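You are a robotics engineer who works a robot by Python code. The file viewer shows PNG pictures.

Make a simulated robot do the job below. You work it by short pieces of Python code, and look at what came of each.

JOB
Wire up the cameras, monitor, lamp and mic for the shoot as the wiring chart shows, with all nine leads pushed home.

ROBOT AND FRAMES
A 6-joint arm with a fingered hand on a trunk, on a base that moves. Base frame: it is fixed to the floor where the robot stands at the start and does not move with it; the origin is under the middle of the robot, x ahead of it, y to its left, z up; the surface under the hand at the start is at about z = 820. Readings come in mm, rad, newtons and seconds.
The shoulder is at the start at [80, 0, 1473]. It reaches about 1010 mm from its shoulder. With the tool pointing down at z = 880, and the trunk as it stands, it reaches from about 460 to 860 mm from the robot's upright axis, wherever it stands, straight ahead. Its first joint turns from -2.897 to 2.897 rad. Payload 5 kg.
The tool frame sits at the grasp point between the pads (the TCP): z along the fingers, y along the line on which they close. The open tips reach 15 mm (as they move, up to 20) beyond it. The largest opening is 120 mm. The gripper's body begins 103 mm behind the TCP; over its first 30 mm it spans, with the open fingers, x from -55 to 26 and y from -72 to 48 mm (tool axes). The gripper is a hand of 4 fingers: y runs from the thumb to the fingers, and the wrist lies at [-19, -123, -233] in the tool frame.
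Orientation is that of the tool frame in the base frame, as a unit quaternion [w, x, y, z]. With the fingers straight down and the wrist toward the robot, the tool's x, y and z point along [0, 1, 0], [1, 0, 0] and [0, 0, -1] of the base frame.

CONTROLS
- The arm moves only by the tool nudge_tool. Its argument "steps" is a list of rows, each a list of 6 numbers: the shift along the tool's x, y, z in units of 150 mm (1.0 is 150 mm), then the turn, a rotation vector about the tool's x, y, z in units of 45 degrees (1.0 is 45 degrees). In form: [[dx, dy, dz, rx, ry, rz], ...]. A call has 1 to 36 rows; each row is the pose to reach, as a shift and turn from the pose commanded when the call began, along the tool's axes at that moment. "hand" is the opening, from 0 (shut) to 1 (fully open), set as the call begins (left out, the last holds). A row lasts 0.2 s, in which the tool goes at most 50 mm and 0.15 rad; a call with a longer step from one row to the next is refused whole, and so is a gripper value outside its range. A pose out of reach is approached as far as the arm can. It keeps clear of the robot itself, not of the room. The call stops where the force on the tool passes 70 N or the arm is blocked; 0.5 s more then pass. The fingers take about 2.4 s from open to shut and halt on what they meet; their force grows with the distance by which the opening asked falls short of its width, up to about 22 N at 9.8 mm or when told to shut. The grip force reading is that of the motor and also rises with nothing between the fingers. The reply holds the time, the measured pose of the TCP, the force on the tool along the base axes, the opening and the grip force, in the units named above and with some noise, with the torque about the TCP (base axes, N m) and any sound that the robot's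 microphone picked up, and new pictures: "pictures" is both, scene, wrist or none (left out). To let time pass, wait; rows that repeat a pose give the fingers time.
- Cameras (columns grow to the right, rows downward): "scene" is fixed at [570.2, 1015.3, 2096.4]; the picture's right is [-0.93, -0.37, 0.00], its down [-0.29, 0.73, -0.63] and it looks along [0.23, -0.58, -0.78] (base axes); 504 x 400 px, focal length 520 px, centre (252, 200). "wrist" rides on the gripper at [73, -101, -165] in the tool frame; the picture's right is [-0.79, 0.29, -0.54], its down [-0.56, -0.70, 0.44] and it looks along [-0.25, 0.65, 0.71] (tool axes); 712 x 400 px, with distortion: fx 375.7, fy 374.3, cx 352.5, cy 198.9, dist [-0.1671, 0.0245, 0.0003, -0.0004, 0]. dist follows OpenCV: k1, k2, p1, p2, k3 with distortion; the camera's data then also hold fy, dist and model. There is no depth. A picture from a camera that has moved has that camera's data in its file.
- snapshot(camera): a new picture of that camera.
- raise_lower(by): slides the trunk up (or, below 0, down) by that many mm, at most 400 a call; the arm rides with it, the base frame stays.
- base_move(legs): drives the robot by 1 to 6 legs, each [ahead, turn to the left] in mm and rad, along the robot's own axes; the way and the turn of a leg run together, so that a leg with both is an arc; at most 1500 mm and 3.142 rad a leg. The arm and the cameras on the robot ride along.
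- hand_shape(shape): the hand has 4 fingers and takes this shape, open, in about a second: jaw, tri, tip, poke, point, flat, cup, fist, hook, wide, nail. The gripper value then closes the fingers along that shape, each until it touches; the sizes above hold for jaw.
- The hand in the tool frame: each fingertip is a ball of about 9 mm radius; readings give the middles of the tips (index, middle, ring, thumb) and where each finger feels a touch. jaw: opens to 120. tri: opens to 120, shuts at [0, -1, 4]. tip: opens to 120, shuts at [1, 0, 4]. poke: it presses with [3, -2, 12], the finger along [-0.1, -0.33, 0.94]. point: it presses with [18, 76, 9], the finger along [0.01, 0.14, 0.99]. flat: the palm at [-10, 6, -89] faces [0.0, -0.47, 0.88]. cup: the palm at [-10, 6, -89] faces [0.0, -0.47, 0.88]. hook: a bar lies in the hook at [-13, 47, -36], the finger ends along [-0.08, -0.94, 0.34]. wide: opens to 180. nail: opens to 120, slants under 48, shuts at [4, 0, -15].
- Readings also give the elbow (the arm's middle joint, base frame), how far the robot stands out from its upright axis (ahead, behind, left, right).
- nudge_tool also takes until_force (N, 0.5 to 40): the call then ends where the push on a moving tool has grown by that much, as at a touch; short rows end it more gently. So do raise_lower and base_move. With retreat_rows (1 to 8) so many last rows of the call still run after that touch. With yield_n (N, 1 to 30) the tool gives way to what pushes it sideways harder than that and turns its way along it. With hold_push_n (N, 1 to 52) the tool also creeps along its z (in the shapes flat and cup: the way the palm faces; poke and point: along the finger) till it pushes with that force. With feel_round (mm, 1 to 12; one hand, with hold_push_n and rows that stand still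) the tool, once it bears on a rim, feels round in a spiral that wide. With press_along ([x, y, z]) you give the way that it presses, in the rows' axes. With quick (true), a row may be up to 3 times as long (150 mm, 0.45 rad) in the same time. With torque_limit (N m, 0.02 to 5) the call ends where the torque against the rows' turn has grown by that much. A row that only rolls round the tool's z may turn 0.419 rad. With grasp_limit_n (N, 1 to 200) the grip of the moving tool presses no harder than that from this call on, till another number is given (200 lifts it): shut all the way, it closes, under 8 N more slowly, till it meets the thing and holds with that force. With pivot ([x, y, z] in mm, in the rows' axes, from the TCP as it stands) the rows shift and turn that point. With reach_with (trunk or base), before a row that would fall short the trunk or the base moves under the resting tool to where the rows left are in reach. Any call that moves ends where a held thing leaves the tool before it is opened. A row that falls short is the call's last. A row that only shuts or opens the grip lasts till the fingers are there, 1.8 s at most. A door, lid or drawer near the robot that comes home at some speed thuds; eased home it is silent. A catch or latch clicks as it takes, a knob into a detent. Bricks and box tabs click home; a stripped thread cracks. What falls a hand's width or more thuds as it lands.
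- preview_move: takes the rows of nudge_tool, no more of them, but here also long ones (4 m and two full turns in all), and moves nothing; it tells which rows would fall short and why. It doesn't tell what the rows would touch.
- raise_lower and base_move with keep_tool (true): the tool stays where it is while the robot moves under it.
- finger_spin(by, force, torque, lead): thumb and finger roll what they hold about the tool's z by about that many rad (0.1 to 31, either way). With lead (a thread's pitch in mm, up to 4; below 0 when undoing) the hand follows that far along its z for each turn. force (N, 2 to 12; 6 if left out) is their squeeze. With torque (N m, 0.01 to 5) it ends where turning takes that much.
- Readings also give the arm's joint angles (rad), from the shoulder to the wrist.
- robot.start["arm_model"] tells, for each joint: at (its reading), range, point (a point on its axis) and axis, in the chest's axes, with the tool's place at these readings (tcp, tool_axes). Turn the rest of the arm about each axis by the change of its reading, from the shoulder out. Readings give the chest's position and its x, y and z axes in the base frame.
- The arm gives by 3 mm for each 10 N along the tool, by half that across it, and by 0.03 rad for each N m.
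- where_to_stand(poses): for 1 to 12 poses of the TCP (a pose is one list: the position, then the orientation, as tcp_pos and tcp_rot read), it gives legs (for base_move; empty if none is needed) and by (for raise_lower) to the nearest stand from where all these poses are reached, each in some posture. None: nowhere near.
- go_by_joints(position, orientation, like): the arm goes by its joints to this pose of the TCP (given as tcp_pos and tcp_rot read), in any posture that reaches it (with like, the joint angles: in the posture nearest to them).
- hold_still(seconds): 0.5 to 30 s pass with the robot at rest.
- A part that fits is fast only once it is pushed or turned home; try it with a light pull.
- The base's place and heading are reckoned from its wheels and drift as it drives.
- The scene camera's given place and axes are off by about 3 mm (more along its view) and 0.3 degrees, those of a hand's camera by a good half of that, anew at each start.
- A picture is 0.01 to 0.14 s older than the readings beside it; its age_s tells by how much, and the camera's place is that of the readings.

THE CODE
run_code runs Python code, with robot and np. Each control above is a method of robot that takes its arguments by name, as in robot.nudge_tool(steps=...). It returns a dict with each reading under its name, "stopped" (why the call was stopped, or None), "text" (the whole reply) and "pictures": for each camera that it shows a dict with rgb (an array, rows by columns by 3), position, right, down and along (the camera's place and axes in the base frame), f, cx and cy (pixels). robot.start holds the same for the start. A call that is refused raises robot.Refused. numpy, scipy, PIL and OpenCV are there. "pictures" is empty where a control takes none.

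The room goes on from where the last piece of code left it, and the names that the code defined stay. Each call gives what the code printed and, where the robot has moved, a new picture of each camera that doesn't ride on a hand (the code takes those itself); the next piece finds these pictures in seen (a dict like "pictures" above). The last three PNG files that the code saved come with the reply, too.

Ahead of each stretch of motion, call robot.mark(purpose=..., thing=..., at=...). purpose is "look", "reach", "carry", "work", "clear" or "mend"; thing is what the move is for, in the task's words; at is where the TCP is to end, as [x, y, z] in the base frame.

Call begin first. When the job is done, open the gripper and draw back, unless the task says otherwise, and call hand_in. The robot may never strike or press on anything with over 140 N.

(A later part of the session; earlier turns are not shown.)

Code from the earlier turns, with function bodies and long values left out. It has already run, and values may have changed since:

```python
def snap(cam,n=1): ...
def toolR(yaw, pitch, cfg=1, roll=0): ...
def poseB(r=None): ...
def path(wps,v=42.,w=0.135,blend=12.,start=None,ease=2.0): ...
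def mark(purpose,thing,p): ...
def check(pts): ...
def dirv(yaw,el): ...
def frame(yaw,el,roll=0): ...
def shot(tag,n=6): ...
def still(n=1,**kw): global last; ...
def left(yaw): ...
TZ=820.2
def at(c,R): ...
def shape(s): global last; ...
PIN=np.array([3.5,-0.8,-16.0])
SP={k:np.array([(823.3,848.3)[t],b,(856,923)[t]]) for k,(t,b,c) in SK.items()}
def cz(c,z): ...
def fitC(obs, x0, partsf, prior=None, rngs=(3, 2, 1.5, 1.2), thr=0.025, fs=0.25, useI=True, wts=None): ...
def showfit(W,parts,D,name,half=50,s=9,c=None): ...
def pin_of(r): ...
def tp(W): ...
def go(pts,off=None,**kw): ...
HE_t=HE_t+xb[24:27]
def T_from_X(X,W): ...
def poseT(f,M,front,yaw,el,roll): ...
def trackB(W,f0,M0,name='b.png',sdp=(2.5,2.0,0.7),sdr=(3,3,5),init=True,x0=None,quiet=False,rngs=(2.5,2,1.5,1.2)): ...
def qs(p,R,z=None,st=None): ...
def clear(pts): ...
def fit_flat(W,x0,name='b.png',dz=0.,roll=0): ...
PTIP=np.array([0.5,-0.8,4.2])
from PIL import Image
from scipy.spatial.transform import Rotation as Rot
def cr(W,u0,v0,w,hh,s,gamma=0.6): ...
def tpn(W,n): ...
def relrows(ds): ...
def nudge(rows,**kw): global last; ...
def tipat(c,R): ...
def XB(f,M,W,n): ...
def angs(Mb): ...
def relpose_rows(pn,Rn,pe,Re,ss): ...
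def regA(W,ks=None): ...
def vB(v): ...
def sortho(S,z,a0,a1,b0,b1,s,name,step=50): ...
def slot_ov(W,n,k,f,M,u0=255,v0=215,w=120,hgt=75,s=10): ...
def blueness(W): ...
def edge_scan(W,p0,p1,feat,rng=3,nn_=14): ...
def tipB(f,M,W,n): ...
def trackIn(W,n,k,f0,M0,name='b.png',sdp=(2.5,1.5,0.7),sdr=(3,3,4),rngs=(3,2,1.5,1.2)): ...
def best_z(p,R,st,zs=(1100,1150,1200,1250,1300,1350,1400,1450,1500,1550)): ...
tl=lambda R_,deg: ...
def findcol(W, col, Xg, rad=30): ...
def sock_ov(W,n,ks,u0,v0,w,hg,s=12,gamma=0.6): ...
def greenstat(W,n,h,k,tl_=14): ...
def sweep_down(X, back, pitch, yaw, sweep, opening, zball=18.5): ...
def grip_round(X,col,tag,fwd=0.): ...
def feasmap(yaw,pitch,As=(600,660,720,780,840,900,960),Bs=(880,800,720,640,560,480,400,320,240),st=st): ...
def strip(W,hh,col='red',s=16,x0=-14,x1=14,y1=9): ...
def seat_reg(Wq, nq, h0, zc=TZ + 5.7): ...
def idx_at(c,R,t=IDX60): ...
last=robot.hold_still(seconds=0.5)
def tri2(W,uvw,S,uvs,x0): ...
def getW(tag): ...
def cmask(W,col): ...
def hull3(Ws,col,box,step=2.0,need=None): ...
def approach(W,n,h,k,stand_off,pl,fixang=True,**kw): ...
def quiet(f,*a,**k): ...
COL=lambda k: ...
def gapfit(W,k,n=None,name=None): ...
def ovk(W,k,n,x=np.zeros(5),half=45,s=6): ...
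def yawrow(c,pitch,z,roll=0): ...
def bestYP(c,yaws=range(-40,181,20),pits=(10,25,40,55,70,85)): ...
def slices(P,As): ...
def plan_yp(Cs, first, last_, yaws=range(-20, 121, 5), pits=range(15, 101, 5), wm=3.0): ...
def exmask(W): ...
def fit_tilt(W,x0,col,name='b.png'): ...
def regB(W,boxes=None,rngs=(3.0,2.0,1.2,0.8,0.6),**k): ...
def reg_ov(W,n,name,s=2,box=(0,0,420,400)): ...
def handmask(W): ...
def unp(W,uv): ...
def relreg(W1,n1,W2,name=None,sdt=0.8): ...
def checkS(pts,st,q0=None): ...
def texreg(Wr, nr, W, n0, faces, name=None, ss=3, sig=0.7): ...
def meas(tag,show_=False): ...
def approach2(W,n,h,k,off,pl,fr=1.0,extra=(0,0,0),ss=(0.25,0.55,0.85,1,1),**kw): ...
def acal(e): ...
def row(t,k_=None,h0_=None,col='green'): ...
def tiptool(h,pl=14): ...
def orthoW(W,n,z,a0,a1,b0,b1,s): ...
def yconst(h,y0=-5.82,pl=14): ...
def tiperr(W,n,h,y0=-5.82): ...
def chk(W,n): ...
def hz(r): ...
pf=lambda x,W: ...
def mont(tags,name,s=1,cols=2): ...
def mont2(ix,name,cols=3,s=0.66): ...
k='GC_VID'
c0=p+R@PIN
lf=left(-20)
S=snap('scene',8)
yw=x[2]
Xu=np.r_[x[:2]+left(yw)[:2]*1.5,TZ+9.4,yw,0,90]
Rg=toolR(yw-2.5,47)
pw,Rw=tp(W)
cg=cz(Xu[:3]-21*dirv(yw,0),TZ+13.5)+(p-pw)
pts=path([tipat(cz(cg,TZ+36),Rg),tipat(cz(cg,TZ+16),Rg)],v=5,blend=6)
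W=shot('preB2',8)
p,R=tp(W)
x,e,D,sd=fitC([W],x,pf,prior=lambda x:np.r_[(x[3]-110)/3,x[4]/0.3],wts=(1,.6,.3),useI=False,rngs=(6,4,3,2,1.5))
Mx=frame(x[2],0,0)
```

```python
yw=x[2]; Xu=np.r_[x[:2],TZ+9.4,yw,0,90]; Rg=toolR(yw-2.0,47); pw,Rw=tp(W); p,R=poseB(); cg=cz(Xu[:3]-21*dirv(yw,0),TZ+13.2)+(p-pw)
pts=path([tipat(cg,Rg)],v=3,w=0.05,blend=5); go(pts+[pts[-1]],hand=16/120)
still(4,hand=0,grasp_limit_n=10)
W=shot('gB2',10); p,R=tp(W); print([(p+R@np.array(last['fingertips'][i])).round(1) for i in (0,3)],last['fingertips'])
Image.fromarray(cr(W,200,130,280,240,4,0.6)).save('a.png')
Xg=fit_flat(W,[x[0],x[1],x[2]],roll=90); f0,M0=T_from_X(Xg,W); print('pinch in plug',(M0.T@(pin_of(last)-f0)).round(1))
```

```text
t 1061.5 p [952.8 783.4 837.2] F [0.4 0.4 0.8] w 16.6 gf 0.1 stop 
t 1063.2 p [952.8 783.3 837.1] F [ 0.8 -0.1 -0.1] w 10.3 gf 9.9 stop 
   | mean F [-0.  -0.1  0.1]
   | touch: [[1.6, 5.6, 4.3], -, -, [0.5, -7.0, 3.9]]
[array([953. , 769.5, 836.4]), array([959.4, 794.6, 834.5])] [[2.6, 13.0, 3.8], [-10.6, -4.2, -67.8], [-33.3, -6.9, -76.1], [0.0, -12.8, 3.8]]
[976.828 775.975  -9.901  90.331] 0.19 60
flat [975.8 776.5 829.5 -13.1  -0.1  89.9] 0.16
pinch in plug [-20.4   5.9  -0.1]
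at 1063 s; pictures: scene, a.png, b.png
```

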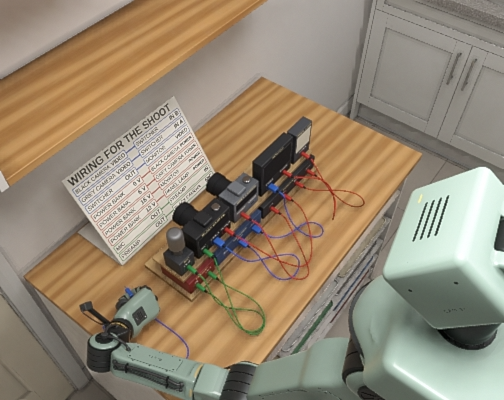

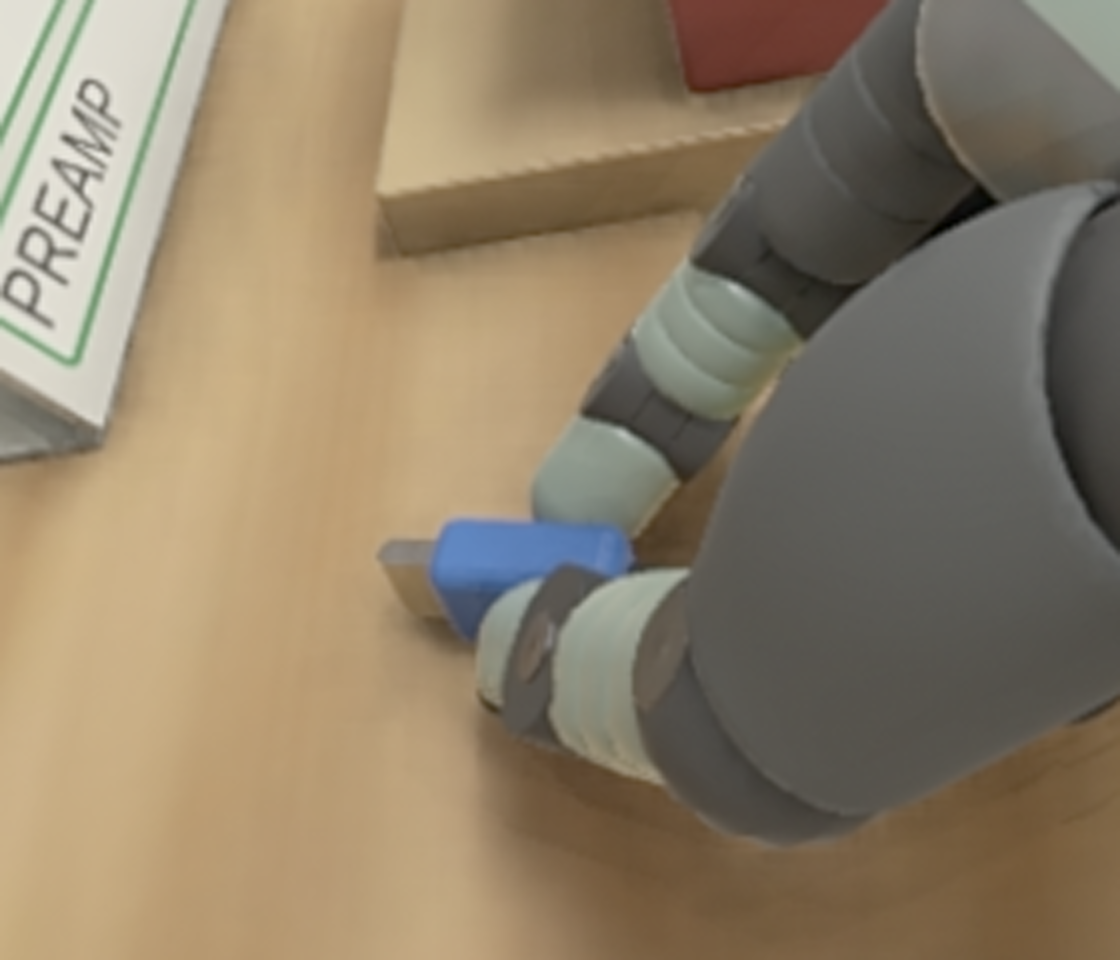

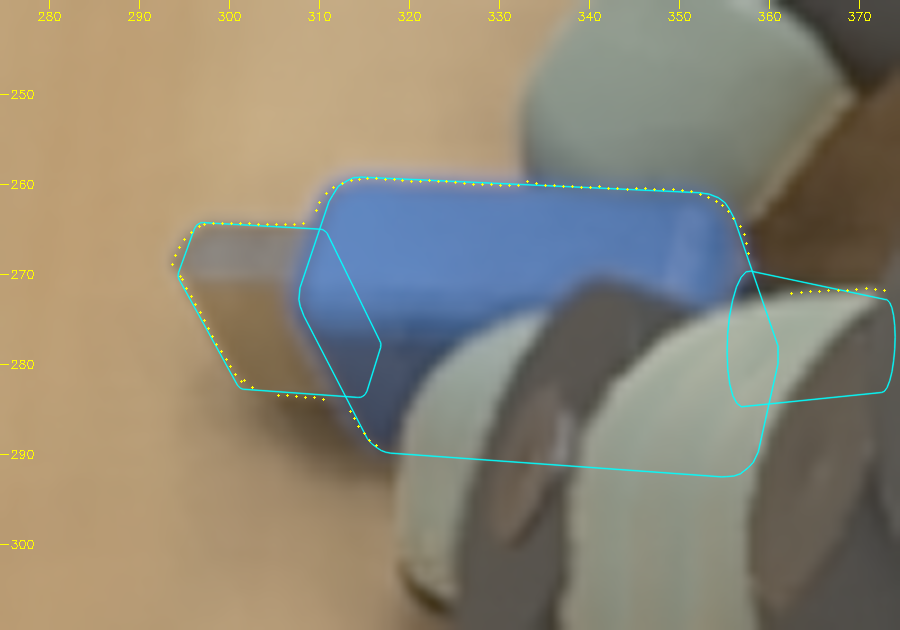

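```python
d=dirv(Xg[3],0)
nudge(relrows([[0,0,0],-0.6*d+[0,0,-2.0],-1.0*d+[0,0,-3.4],-1.0*d+[0,0,-3.4]]),hand=15/120)
still(3,hand=0,grasp_limit_n=10)
W=shot('gB2b',10); p,R=tp(W); print([(p+R@np.array(last['fingertips'][i])).round(1) for i in (0,3)],last['fingertips'])
Image.fromarray(cr(W,200,130,280,240,4,0.6)).save('a.png')
Xg=fit_flat(W,[Xg[0],Xg[1],Xg[3]],roll=90); f0,M0=T_from_X(Xg,W); print('pinch in plug',(M0.T@(pin_of(last)-f0)).round(1))
```

```text
t 1064.9 p [952.3 784.1 834.5] F [-0.2  0.1  2.9] w 15.9 gf 0.0 stop 
   | touch: [-, -, -, [-5.8, -17.9, 14.4]]
t 1066.6 p [951.6 784.1 834.8] F [0.6 1.4 2.5] w 6.7 gf 10.4 stop 
   | mean F [-0.7  0.6  3.1]
   | touch: [[2.5, 5.1, 5.0], -, -, [0.6, -9.9, 7.6]]
[array([953.1, 771.8, 833.3]), array([959. , 797.4, 833.6])] [[2.5, 11.2, 4.9], [-11.3, -4.1, -67.9], [-33.8, -4.9, -76.2], [1.1, -15.0, 2.9]]
[977.536 777.699 -11.272  90.966] 0.12 59
flat [976.5 778.2 829.5 -13.7  -0.2  90.1] 0.17
pinch in plug [-21.5   3.9  -0.5]
at 1067 s; pictures: scene, a.png, b.png
```

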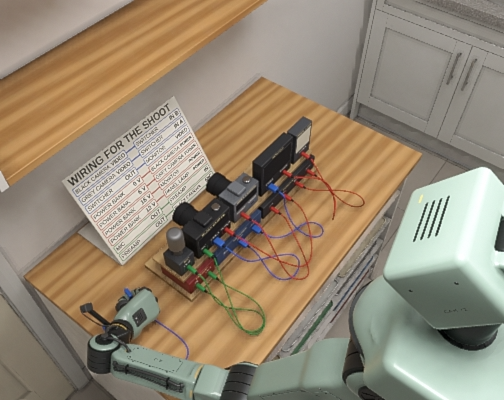

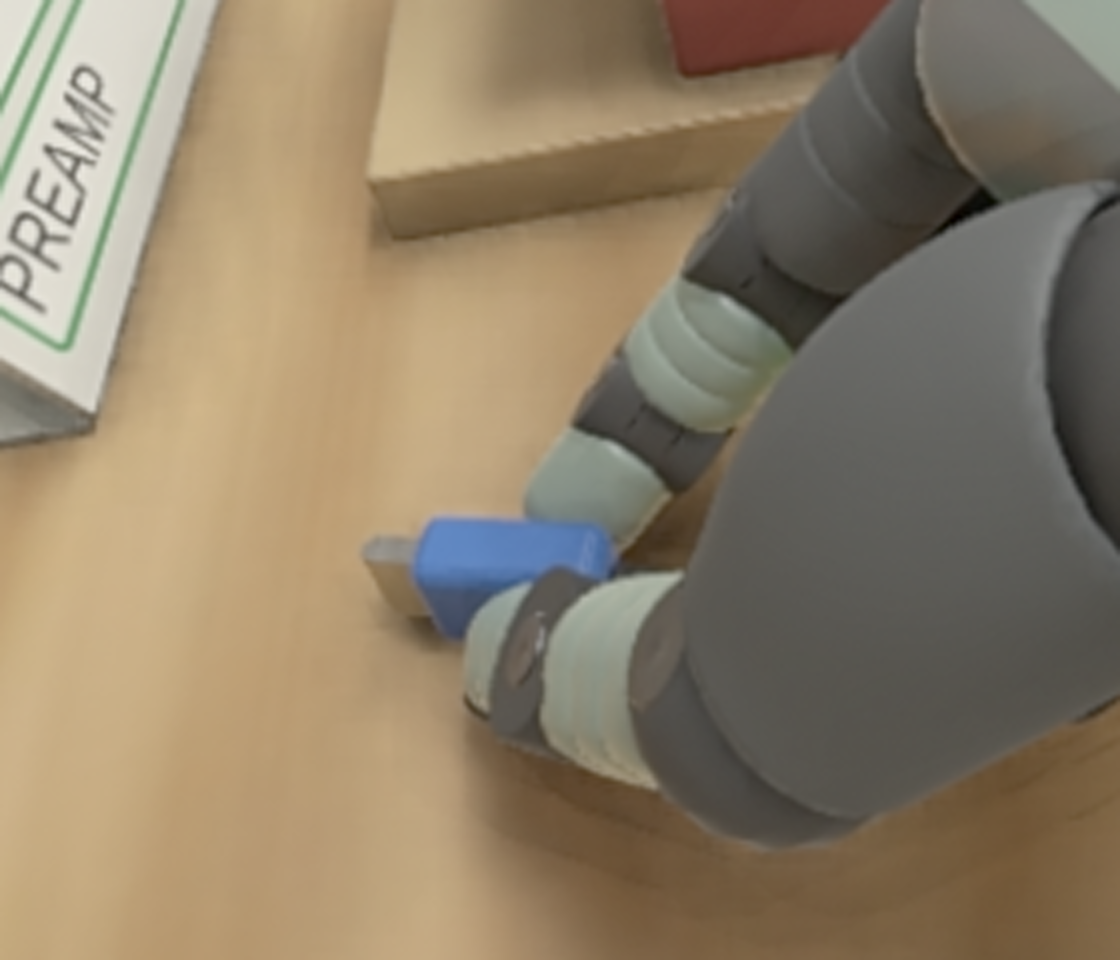

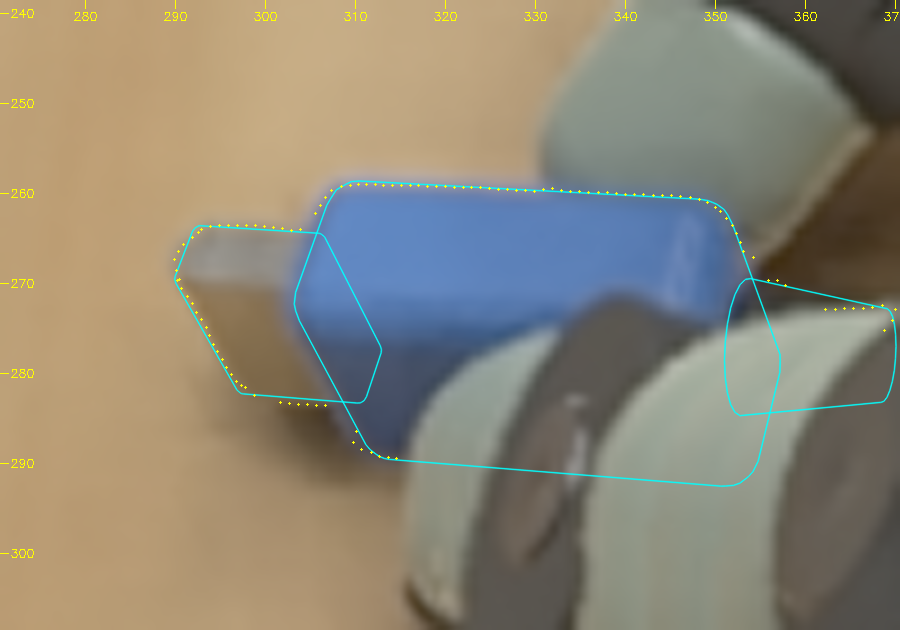

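```python
f,M=f0.copy(),M0.copy(); p,R=poseB(); k='GC_VID'
wps=[(p+[0,0,10],R),(p+[-3,0,25],R),poseT(f,M,[930,790,900],-12,6,90),poseT(f,M,[830,770,995],-8,16,90),poseT(f,M,[785,620,1030],-12,20,90),poseT(f,M,[765,470,1030],-15,16,105),poseT(f,M,[760,365,1005],-12,8,145)]
pts=path(wps,v=28,w=0.11,blend=14); check(pts); clear(pts)
pF=poseT(f,M,SP[k]+[-32,0,1],0,0,180)
mark('carry','blue plug to GREY CAMERA VIDEO',pF[0])
go(pts,hand=0,grasp_limit_n=12)
W=shot('carB2',8); f,M=trackB(W,f0,M0)
Image.fromarray(cr(W,0,0,712,400,2,0.7)).save('a.png')
S=snap('scene',8); sortho(S,TZ+3,560,1060,250,950,1.9,'c.png')
```

```text
n 28 qmin [-0.47 -0.19  1.12 -1.15 -1.71  1.61] qmax [ 1.06  0.44  2.33  0.57 -1.21  2.58] nan 0 maxstep 0.16
clearance cam, wrist, body [209. 222.  66.] at rows [0 0 0]
t 1072.7 p [ 733.9  364.3 1002.4] F [-0.5 -0.4  0.8] w 7.7 gf 5.9 stop 
   | touch: [[1.8, 5.9, 4.9], -, -, [2.8, -5.7, 3.9]]
change [-0.   0.7  0.1  1.1  0.4  3. ] sd [0.2 0.4 0.3 1.2 0.6 0.8] res 0.15 | pinch in plug [-21.5   3.3   0.6] | bench [ 759.7  361.9 1004.5] [-14.3  10.2 146.3]
at 1073 s; pictures: scene, b.png, a.png, c.png
```

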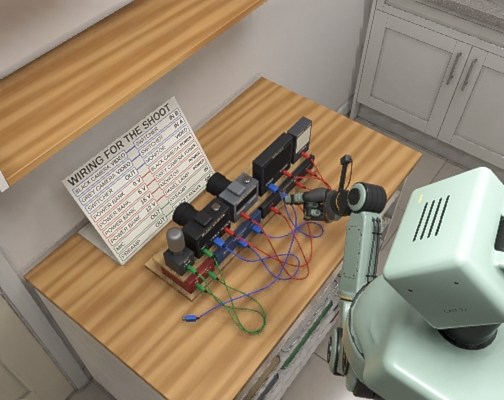

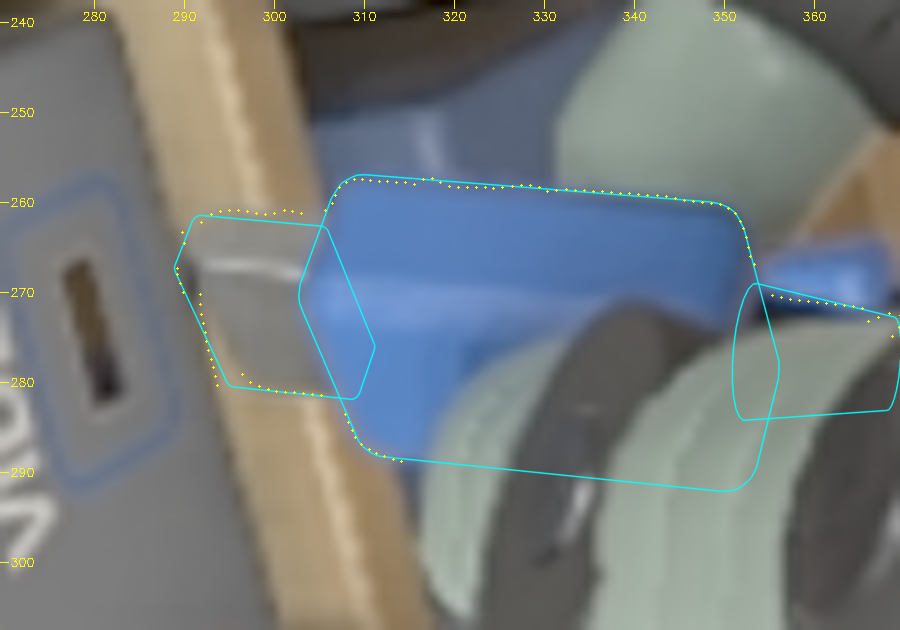

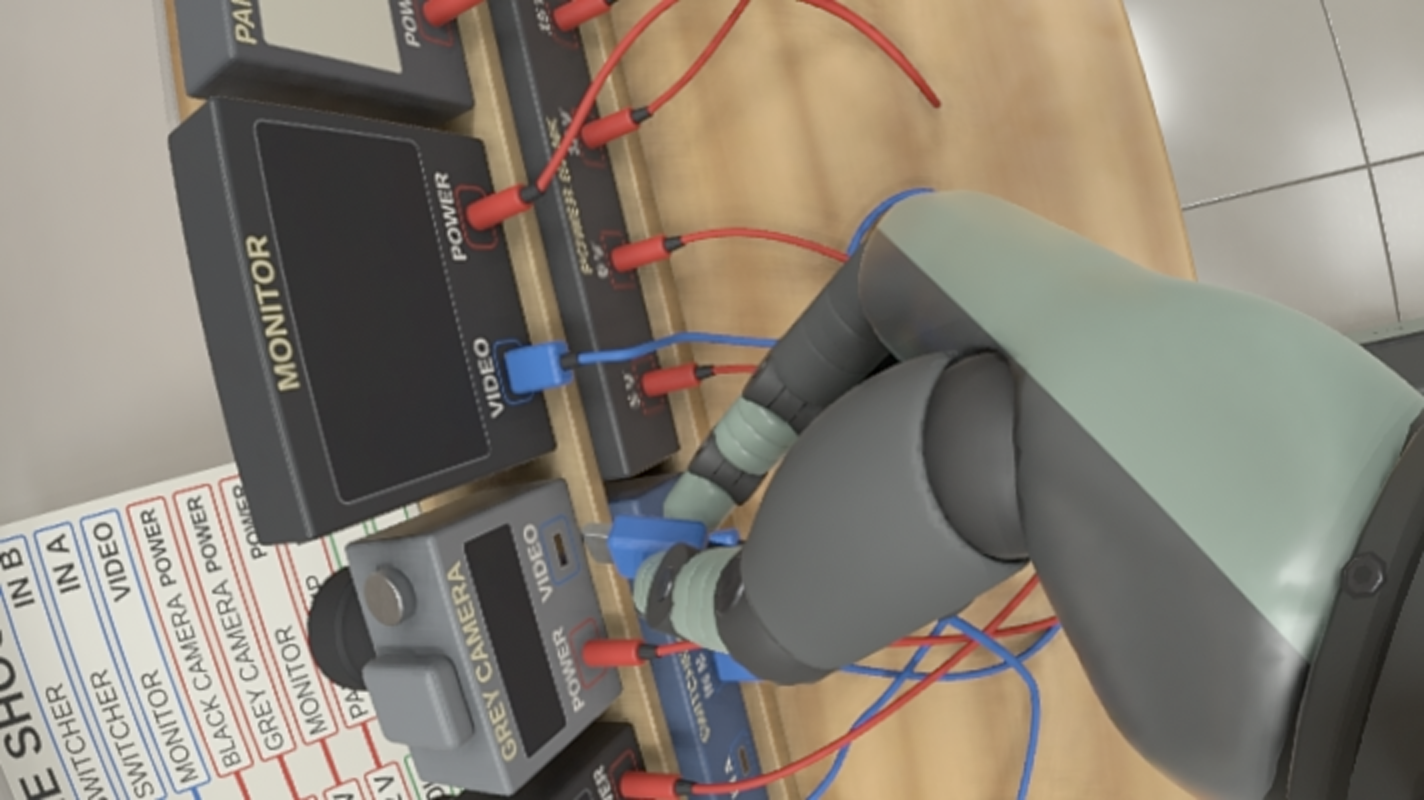

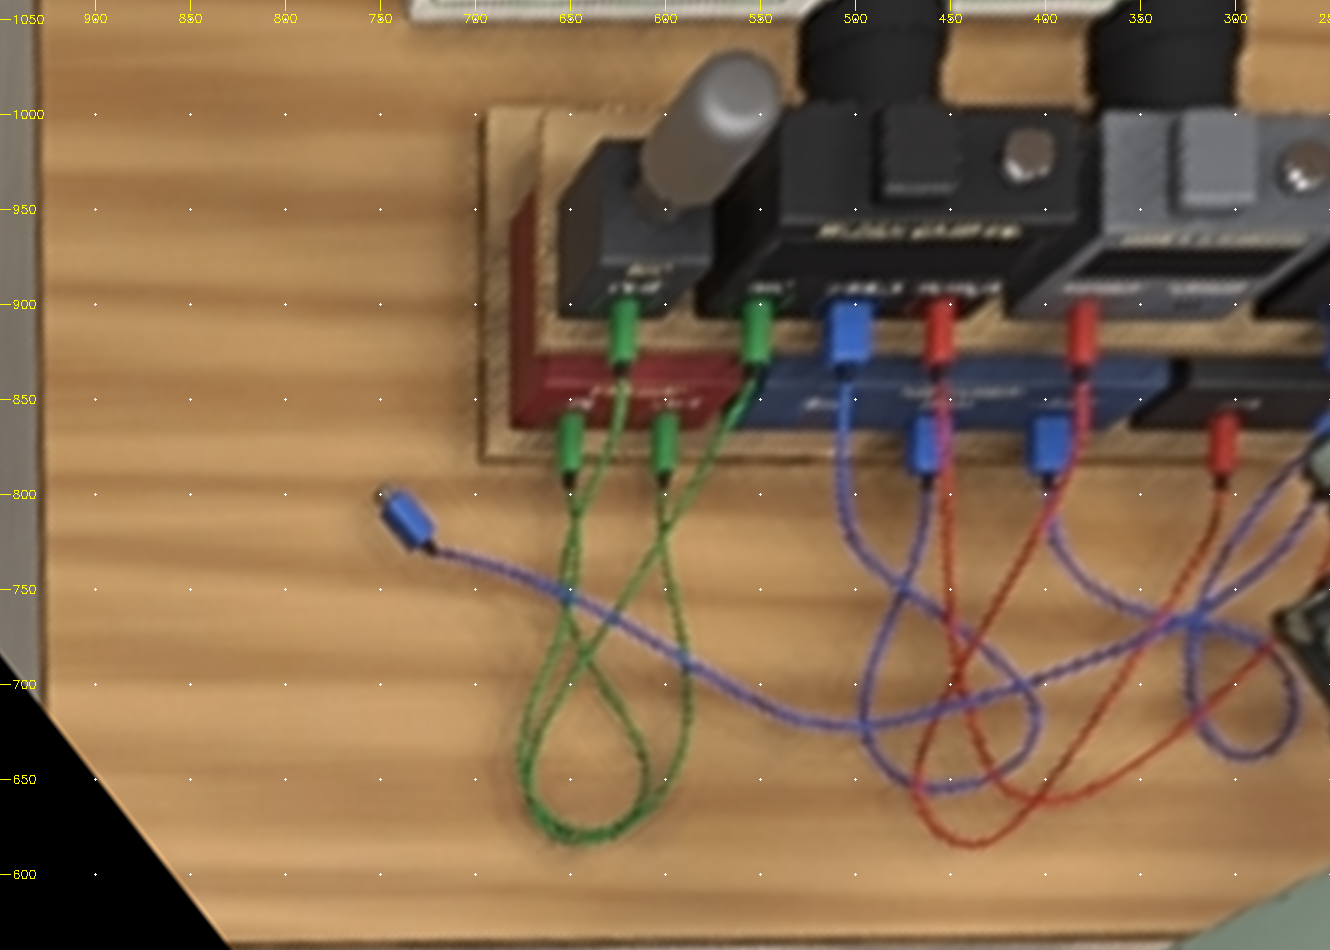

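```python
wps=[poseT(f,M,[778,374,965],-4,2,170),poseT(f,M,[797,383,932],0,0,180),poseT(f,M,SP[k]+[-30,0,0.5],0,0,180)]
pts=path(wps,v=14,w=0.08,blend=12); check(pts); clear(pts)
go(pts,hand=0,grasp_limit_n=12)
W=shot('aGV',10); n=regA(W); f1,M1=trackB(W,f,M); X,Mb=XB(f1,M1,W,n); print((tipB(f1,M1,W,n)-SP[k]).round(2),angs(Mb).round(1))
Image.fromarray(cr(W,0,0,712,400,2,0.7)).save('a.png')
Image.fromarray(slot_ov(W,n,k,f1,M1,240,225,130,85,9)).save('c.png')
```

```text
n 12 qmin [ 1.04  0.32  0.91  0.59 -1.89  1.46] qmax [ 1.09  0.69  1.85  0.84 -1.71  1.6 ] nan 0 maxstep 0.13
clearance cam, wrist, body [ 97. 173.  87.] at rows [11 11 11]
t 1075.5 p [792.2 382.7 923.2] F [ 0.8 -0.4 -0.7] w 8.6 gf 5.4 stop 
   | touch: [[3.0, 5.6, 5.9], -, -, [2.7, -6.4, 3.9]]
reg [ 0.   1.1 -0.4 -1.2 -1.8  1.1] sd [0.14 0.2  0.16] 0.18 178 [('GC_VID', [-0.1, 0.1])]
change [ 0.1 -0.4 -0.   2.8 -3.1 -0.3] sd [0.2 0.3 0.2 1.2 0.5 0.7] res 0.09 | pinch in plug [-21.7   3.3   0.1] | bench [817.9 388.  922.3] [   0.4   -3.2 -177.1]
[-21.29   3.75  -2.36] [  0.5  -3.1 182.9]
at 1075 s; pictures: scene, b.png, a.png, c.png
```

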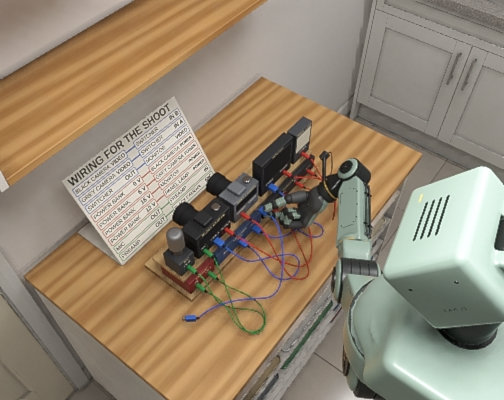

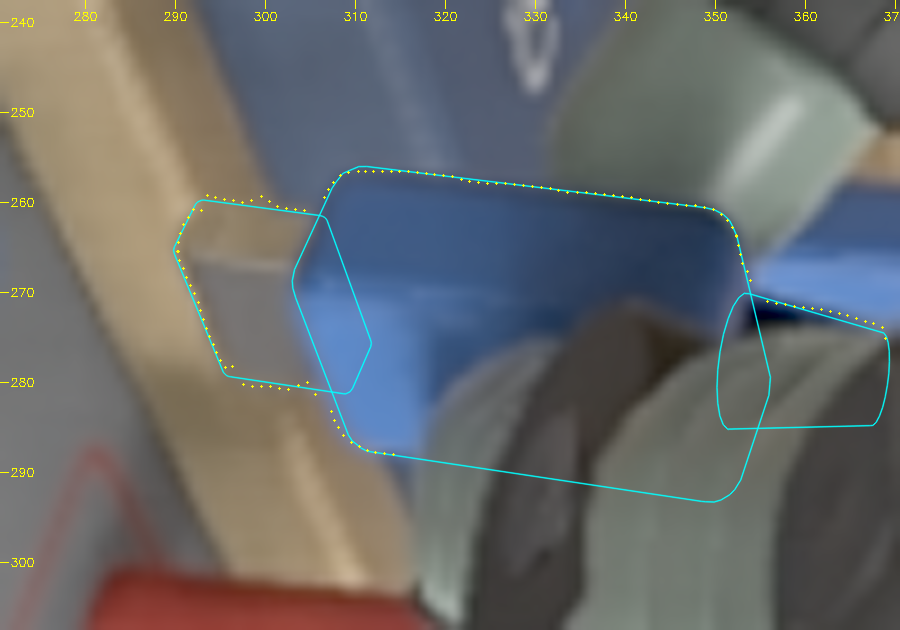

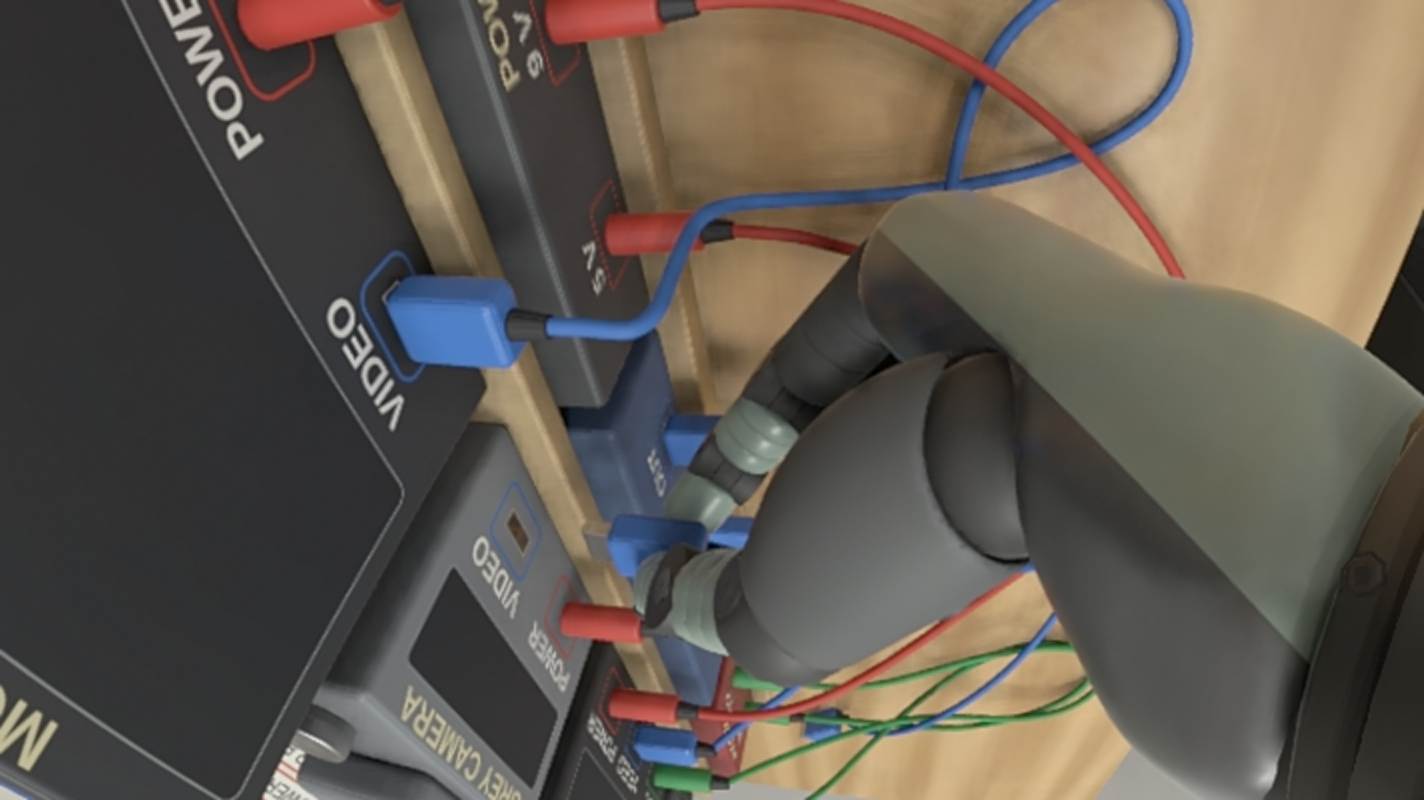

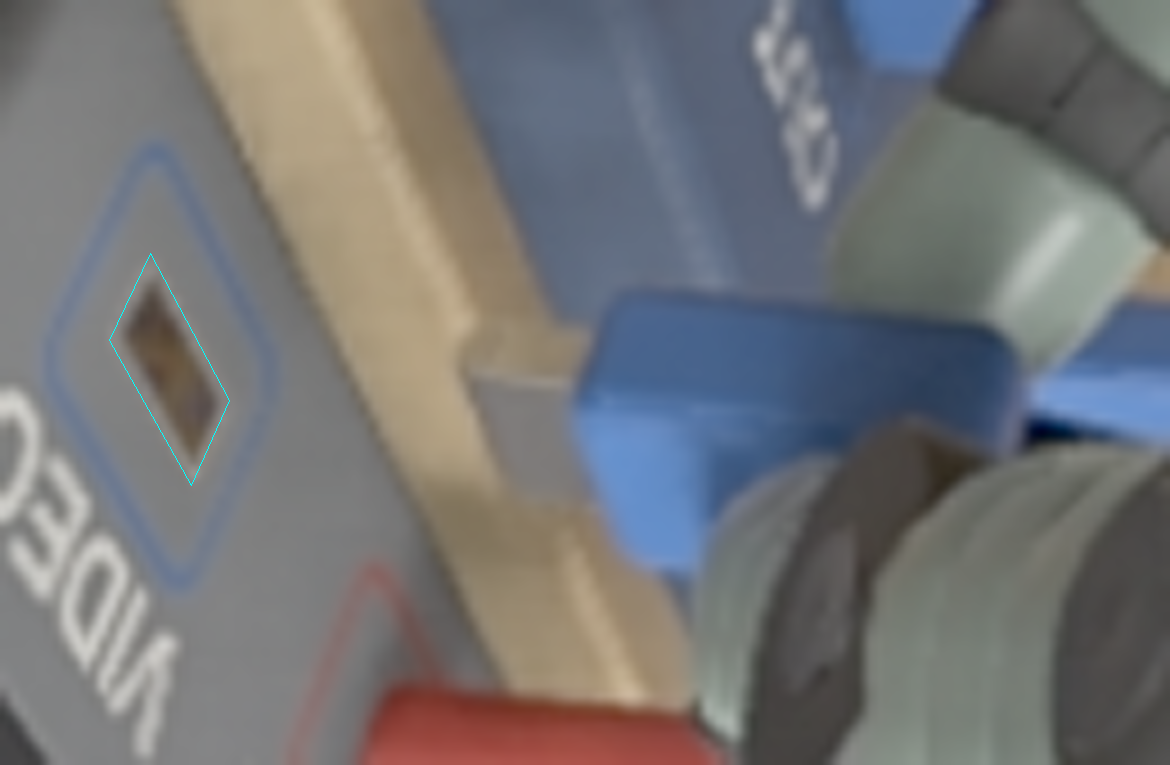

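```python
def approachB(W,n,f,M,k,off,ang,ss=(0.15,0.4,0.65,0.85,1,1),extra=(0,0,0),**kw):
    pr,Rr=tpn(W,n); p,R=poseB(); Mt=frame(*ang); Rt=Mt@M.T; pt=SP[k]+np.array(off,float)-9.5*Mt[:,0]-Rt@f
    pe=p+(pt-pr)+np.array(extra,float); Re=Rt@Rr.T@R; print('move',(pe-p).round(1),'rot',np.degrees(Rot.from_matrix(Rt@Rr.T).as_rotvec()).round(1))
    return nudge(relpose_rows(p,R,pe,Re,ss),**kw)
def measB(tag,f,M,inside=False):
    W=shot(tag,10); n=regA(W)
    f1,M1=(trackIn(W,n,k,f,M) if inside else trackB(W,f,M)); X,Mb=XB(f1,M1,W,n); print('tip',(tipB(f1,M1,W,n)-SP[k]).round(2),angs(Mb).round(1))
    Image.fromarray(slot_ov(W,n,k,f1,M1,255,230,120,75,10)).save('c.png'); return W,n,f1,M1
f,M=f1,M1
mark('work','blue plug into GREY CAMERA VIDEO',poseB()[0]+[30,0,0])
approachB(W,n,f,M,k,[-4,0,0],(0,0,180),hand=0,grasp_limit_n=12)
W,n,f1,M1=measB('bGV',f,M)
Image.fromarray(cr(W,0,0,712,400,2,0.7)).save('a.png')
```

```text
move [17.2 -3.5  0.7] rot [-2.9 -3.1 -0.4]
t 1076.9 p [811.3 378.1 925.6] F [ 0.3  0.4 -0.6] w 8.6 gf 5.4 stop 
   | touch: [[2.4, 6.1, 5.7], -, -, [1.8, -6.3, 4.2]]
reg [-1.2  2.   0.2 -2.5 -1.9  1.5] sd [0.13 0.17 0.08] 0.19 144 []
change [ 0.1 -0.   0.  -0.1  0.1 -0. ] sd [0.2 0.3 0.2 0.7 0.5 0.7] res 0.08 | pinch in plug [-21.9   3.4   0.1] | bench [837.2 383.  925.7] [ -0.4  -0.3 179.9]
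tip [-3.21 -0.47  2.16] [ -0.3  -0.2 179.7]
at 1077 s; pictures: scene, b.png, c.png, a.png
```

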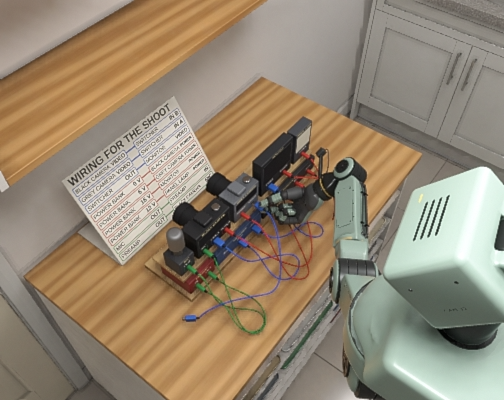

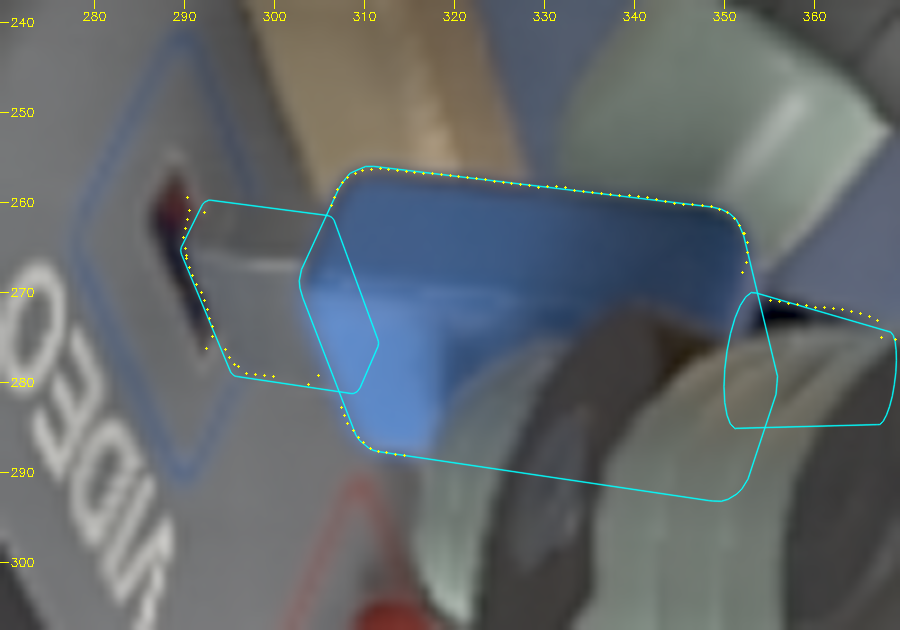

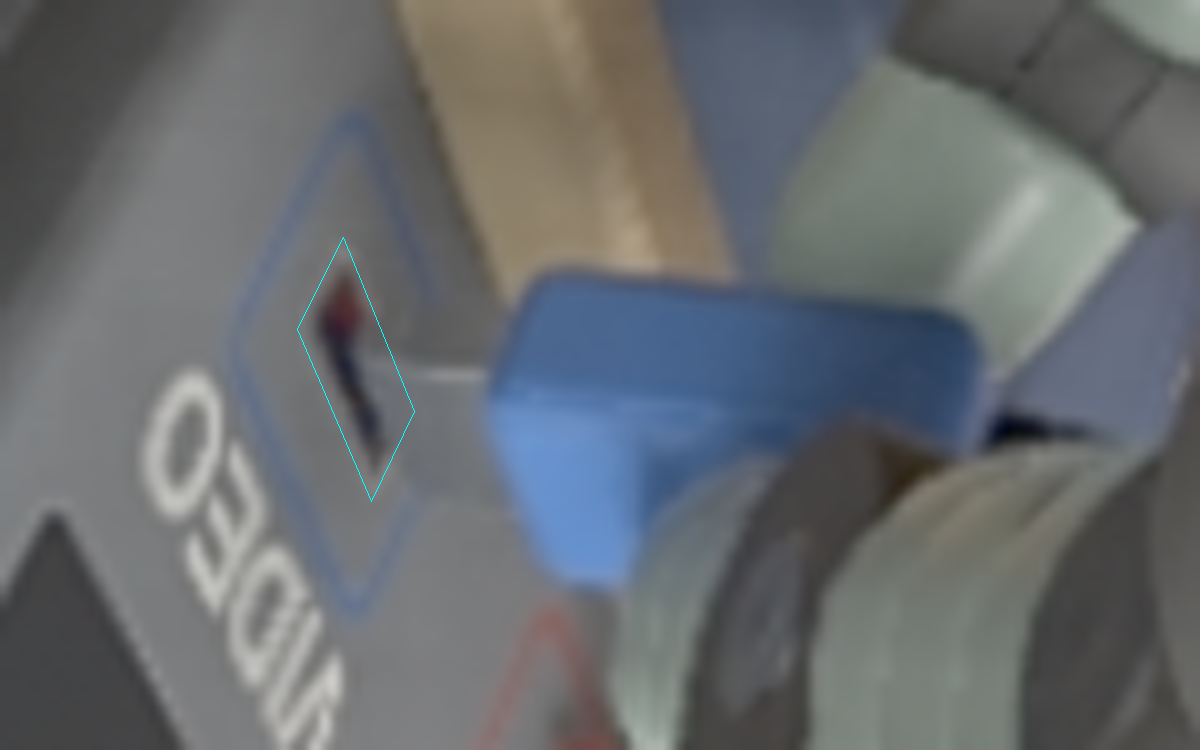

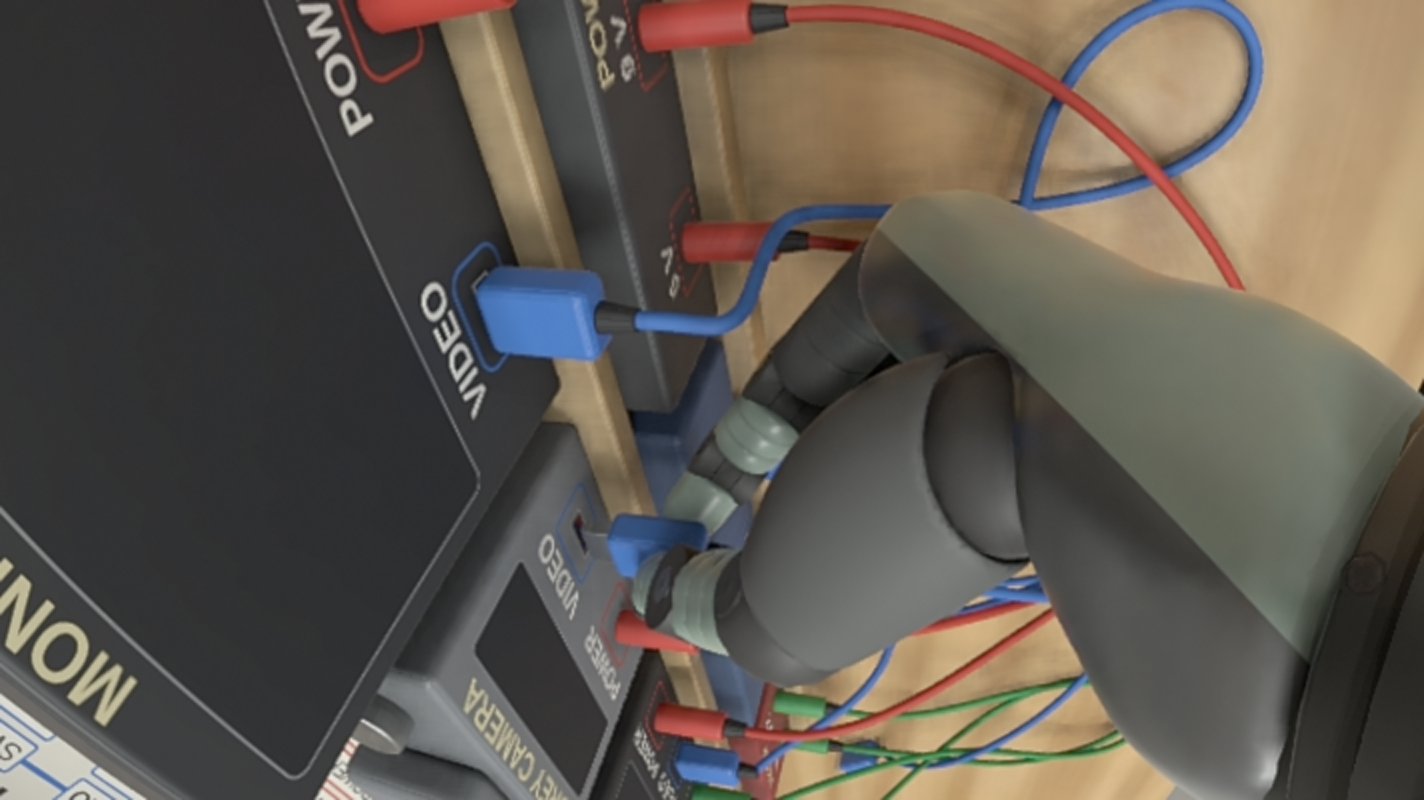

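```python
f,M=f1,M1
nudge(relrows([[0.3,0.2,-1.2],[1.2,0.4,-2.1],[1.2,0.4,-2.1]]))
W,n,f1,M1=measB('cGV',f,M)
```

```text
t 1077.8 p [809.  379.5 923.8] F [-0.4  1.3  0.4] w 8.6 gf 5.5 stop 
   | touch: [[1.3, 6.2, 5.7], -, -, [1.1, -6.7, 3.7]]
reg [-0.2  0.6 -0.7 -2.4 -0.8  1.8] sd [0.14 0.17 0.09] 0.17 135 []
change [ 0.   0.1  0.  -0.9  1.3  0.9] sd [0.2 0.3 0.2 1.1 0.7 0.9] res 0.1 | pinch in plug [-21.9   3.2   0.1] | bench [835.  383.9 924.4] [ -1.4   1.1 179.1]
tip [-4.42 -1.03  0.12] [ -1.3   1.1 178.9]
at 1078 s; pictures: scene, b.png, c.png
```

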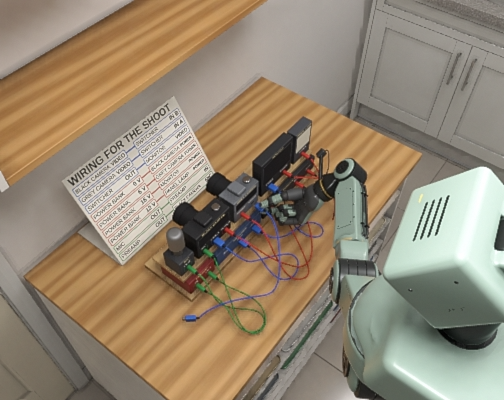

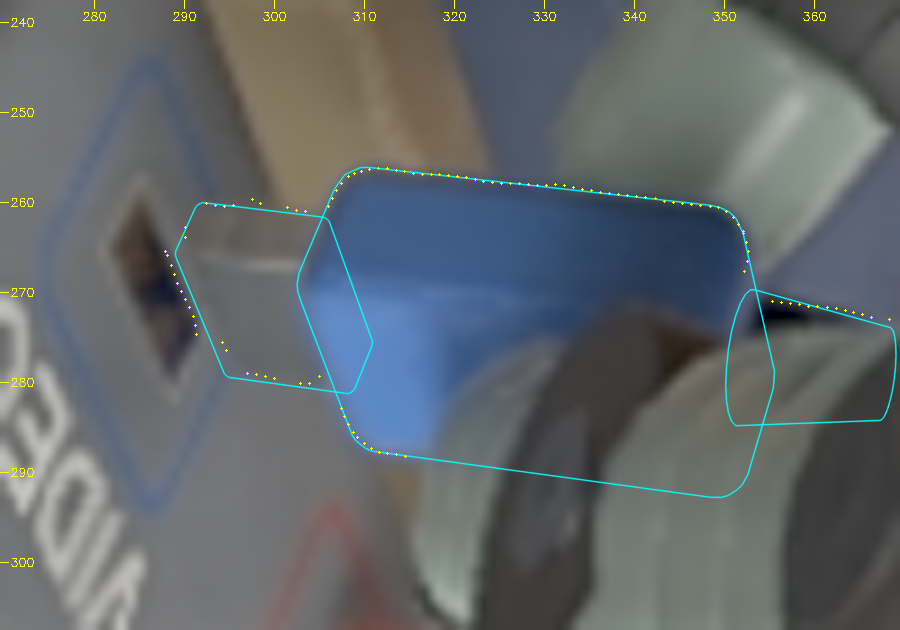

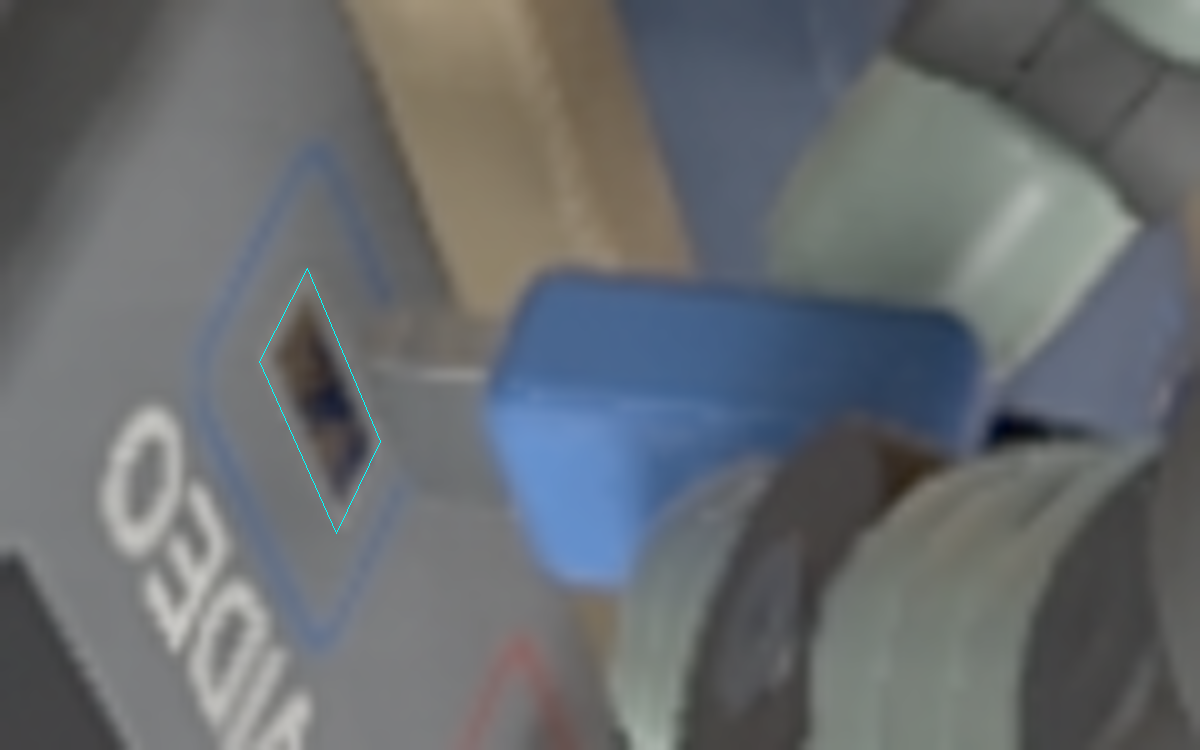

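```python
e=tipB(f,M,W,n)-SP[k]; print(e.round(2),angs(XB(f,M,W,n)[1]).round(1))
d=np.array([-e[0]-1.3,-e[1],-e[2]])
nudge(relrows([d*0.5,d,d]),until_force=3)
W=shot('dGV',10); n=regA(W); e=tipB(f,M,W,n)-SP[k]; print(e.round(2),angs(XB(f,M,W,n)[1]).round(1)); f1,M1=trackIn(W,n,k,f,M)
Image.fromarray(slot_ov(W,n,k,f1,M1,255,230,120,75,10)).save('c.png')
```

```text
[-4.46 -0.42 -0.55] [ -0.3  -0.2 179.8]
t 1078.8 p [814.2 378.8 924.7] F [-0.5  0.3 -0.1] w 8.6 gf 6.2 stop 
   | touch: [[1.8, 6.0, 5.1], -, -, [1.3, -5.9, 4.3]]
reg [-0.9  1.7 -1.6 -1.3 -1.4  2. ] sd [0.14 0.17 0.1 ] 0.18 132 []
[-0.06 -0.03 -0.53] [ -0.4  -0.2 179.8]
change [ 0.  -0.   0.   0.2 -0.   0.2] sd [0.2 0.3 0.2 0.8 0.6 0.7] res 0.09 | tip [-0.  -0.1 -0.6] [ -0.6  -0.2 180.1]
at 1079 s; pictures: scene, b.png, c.png
```

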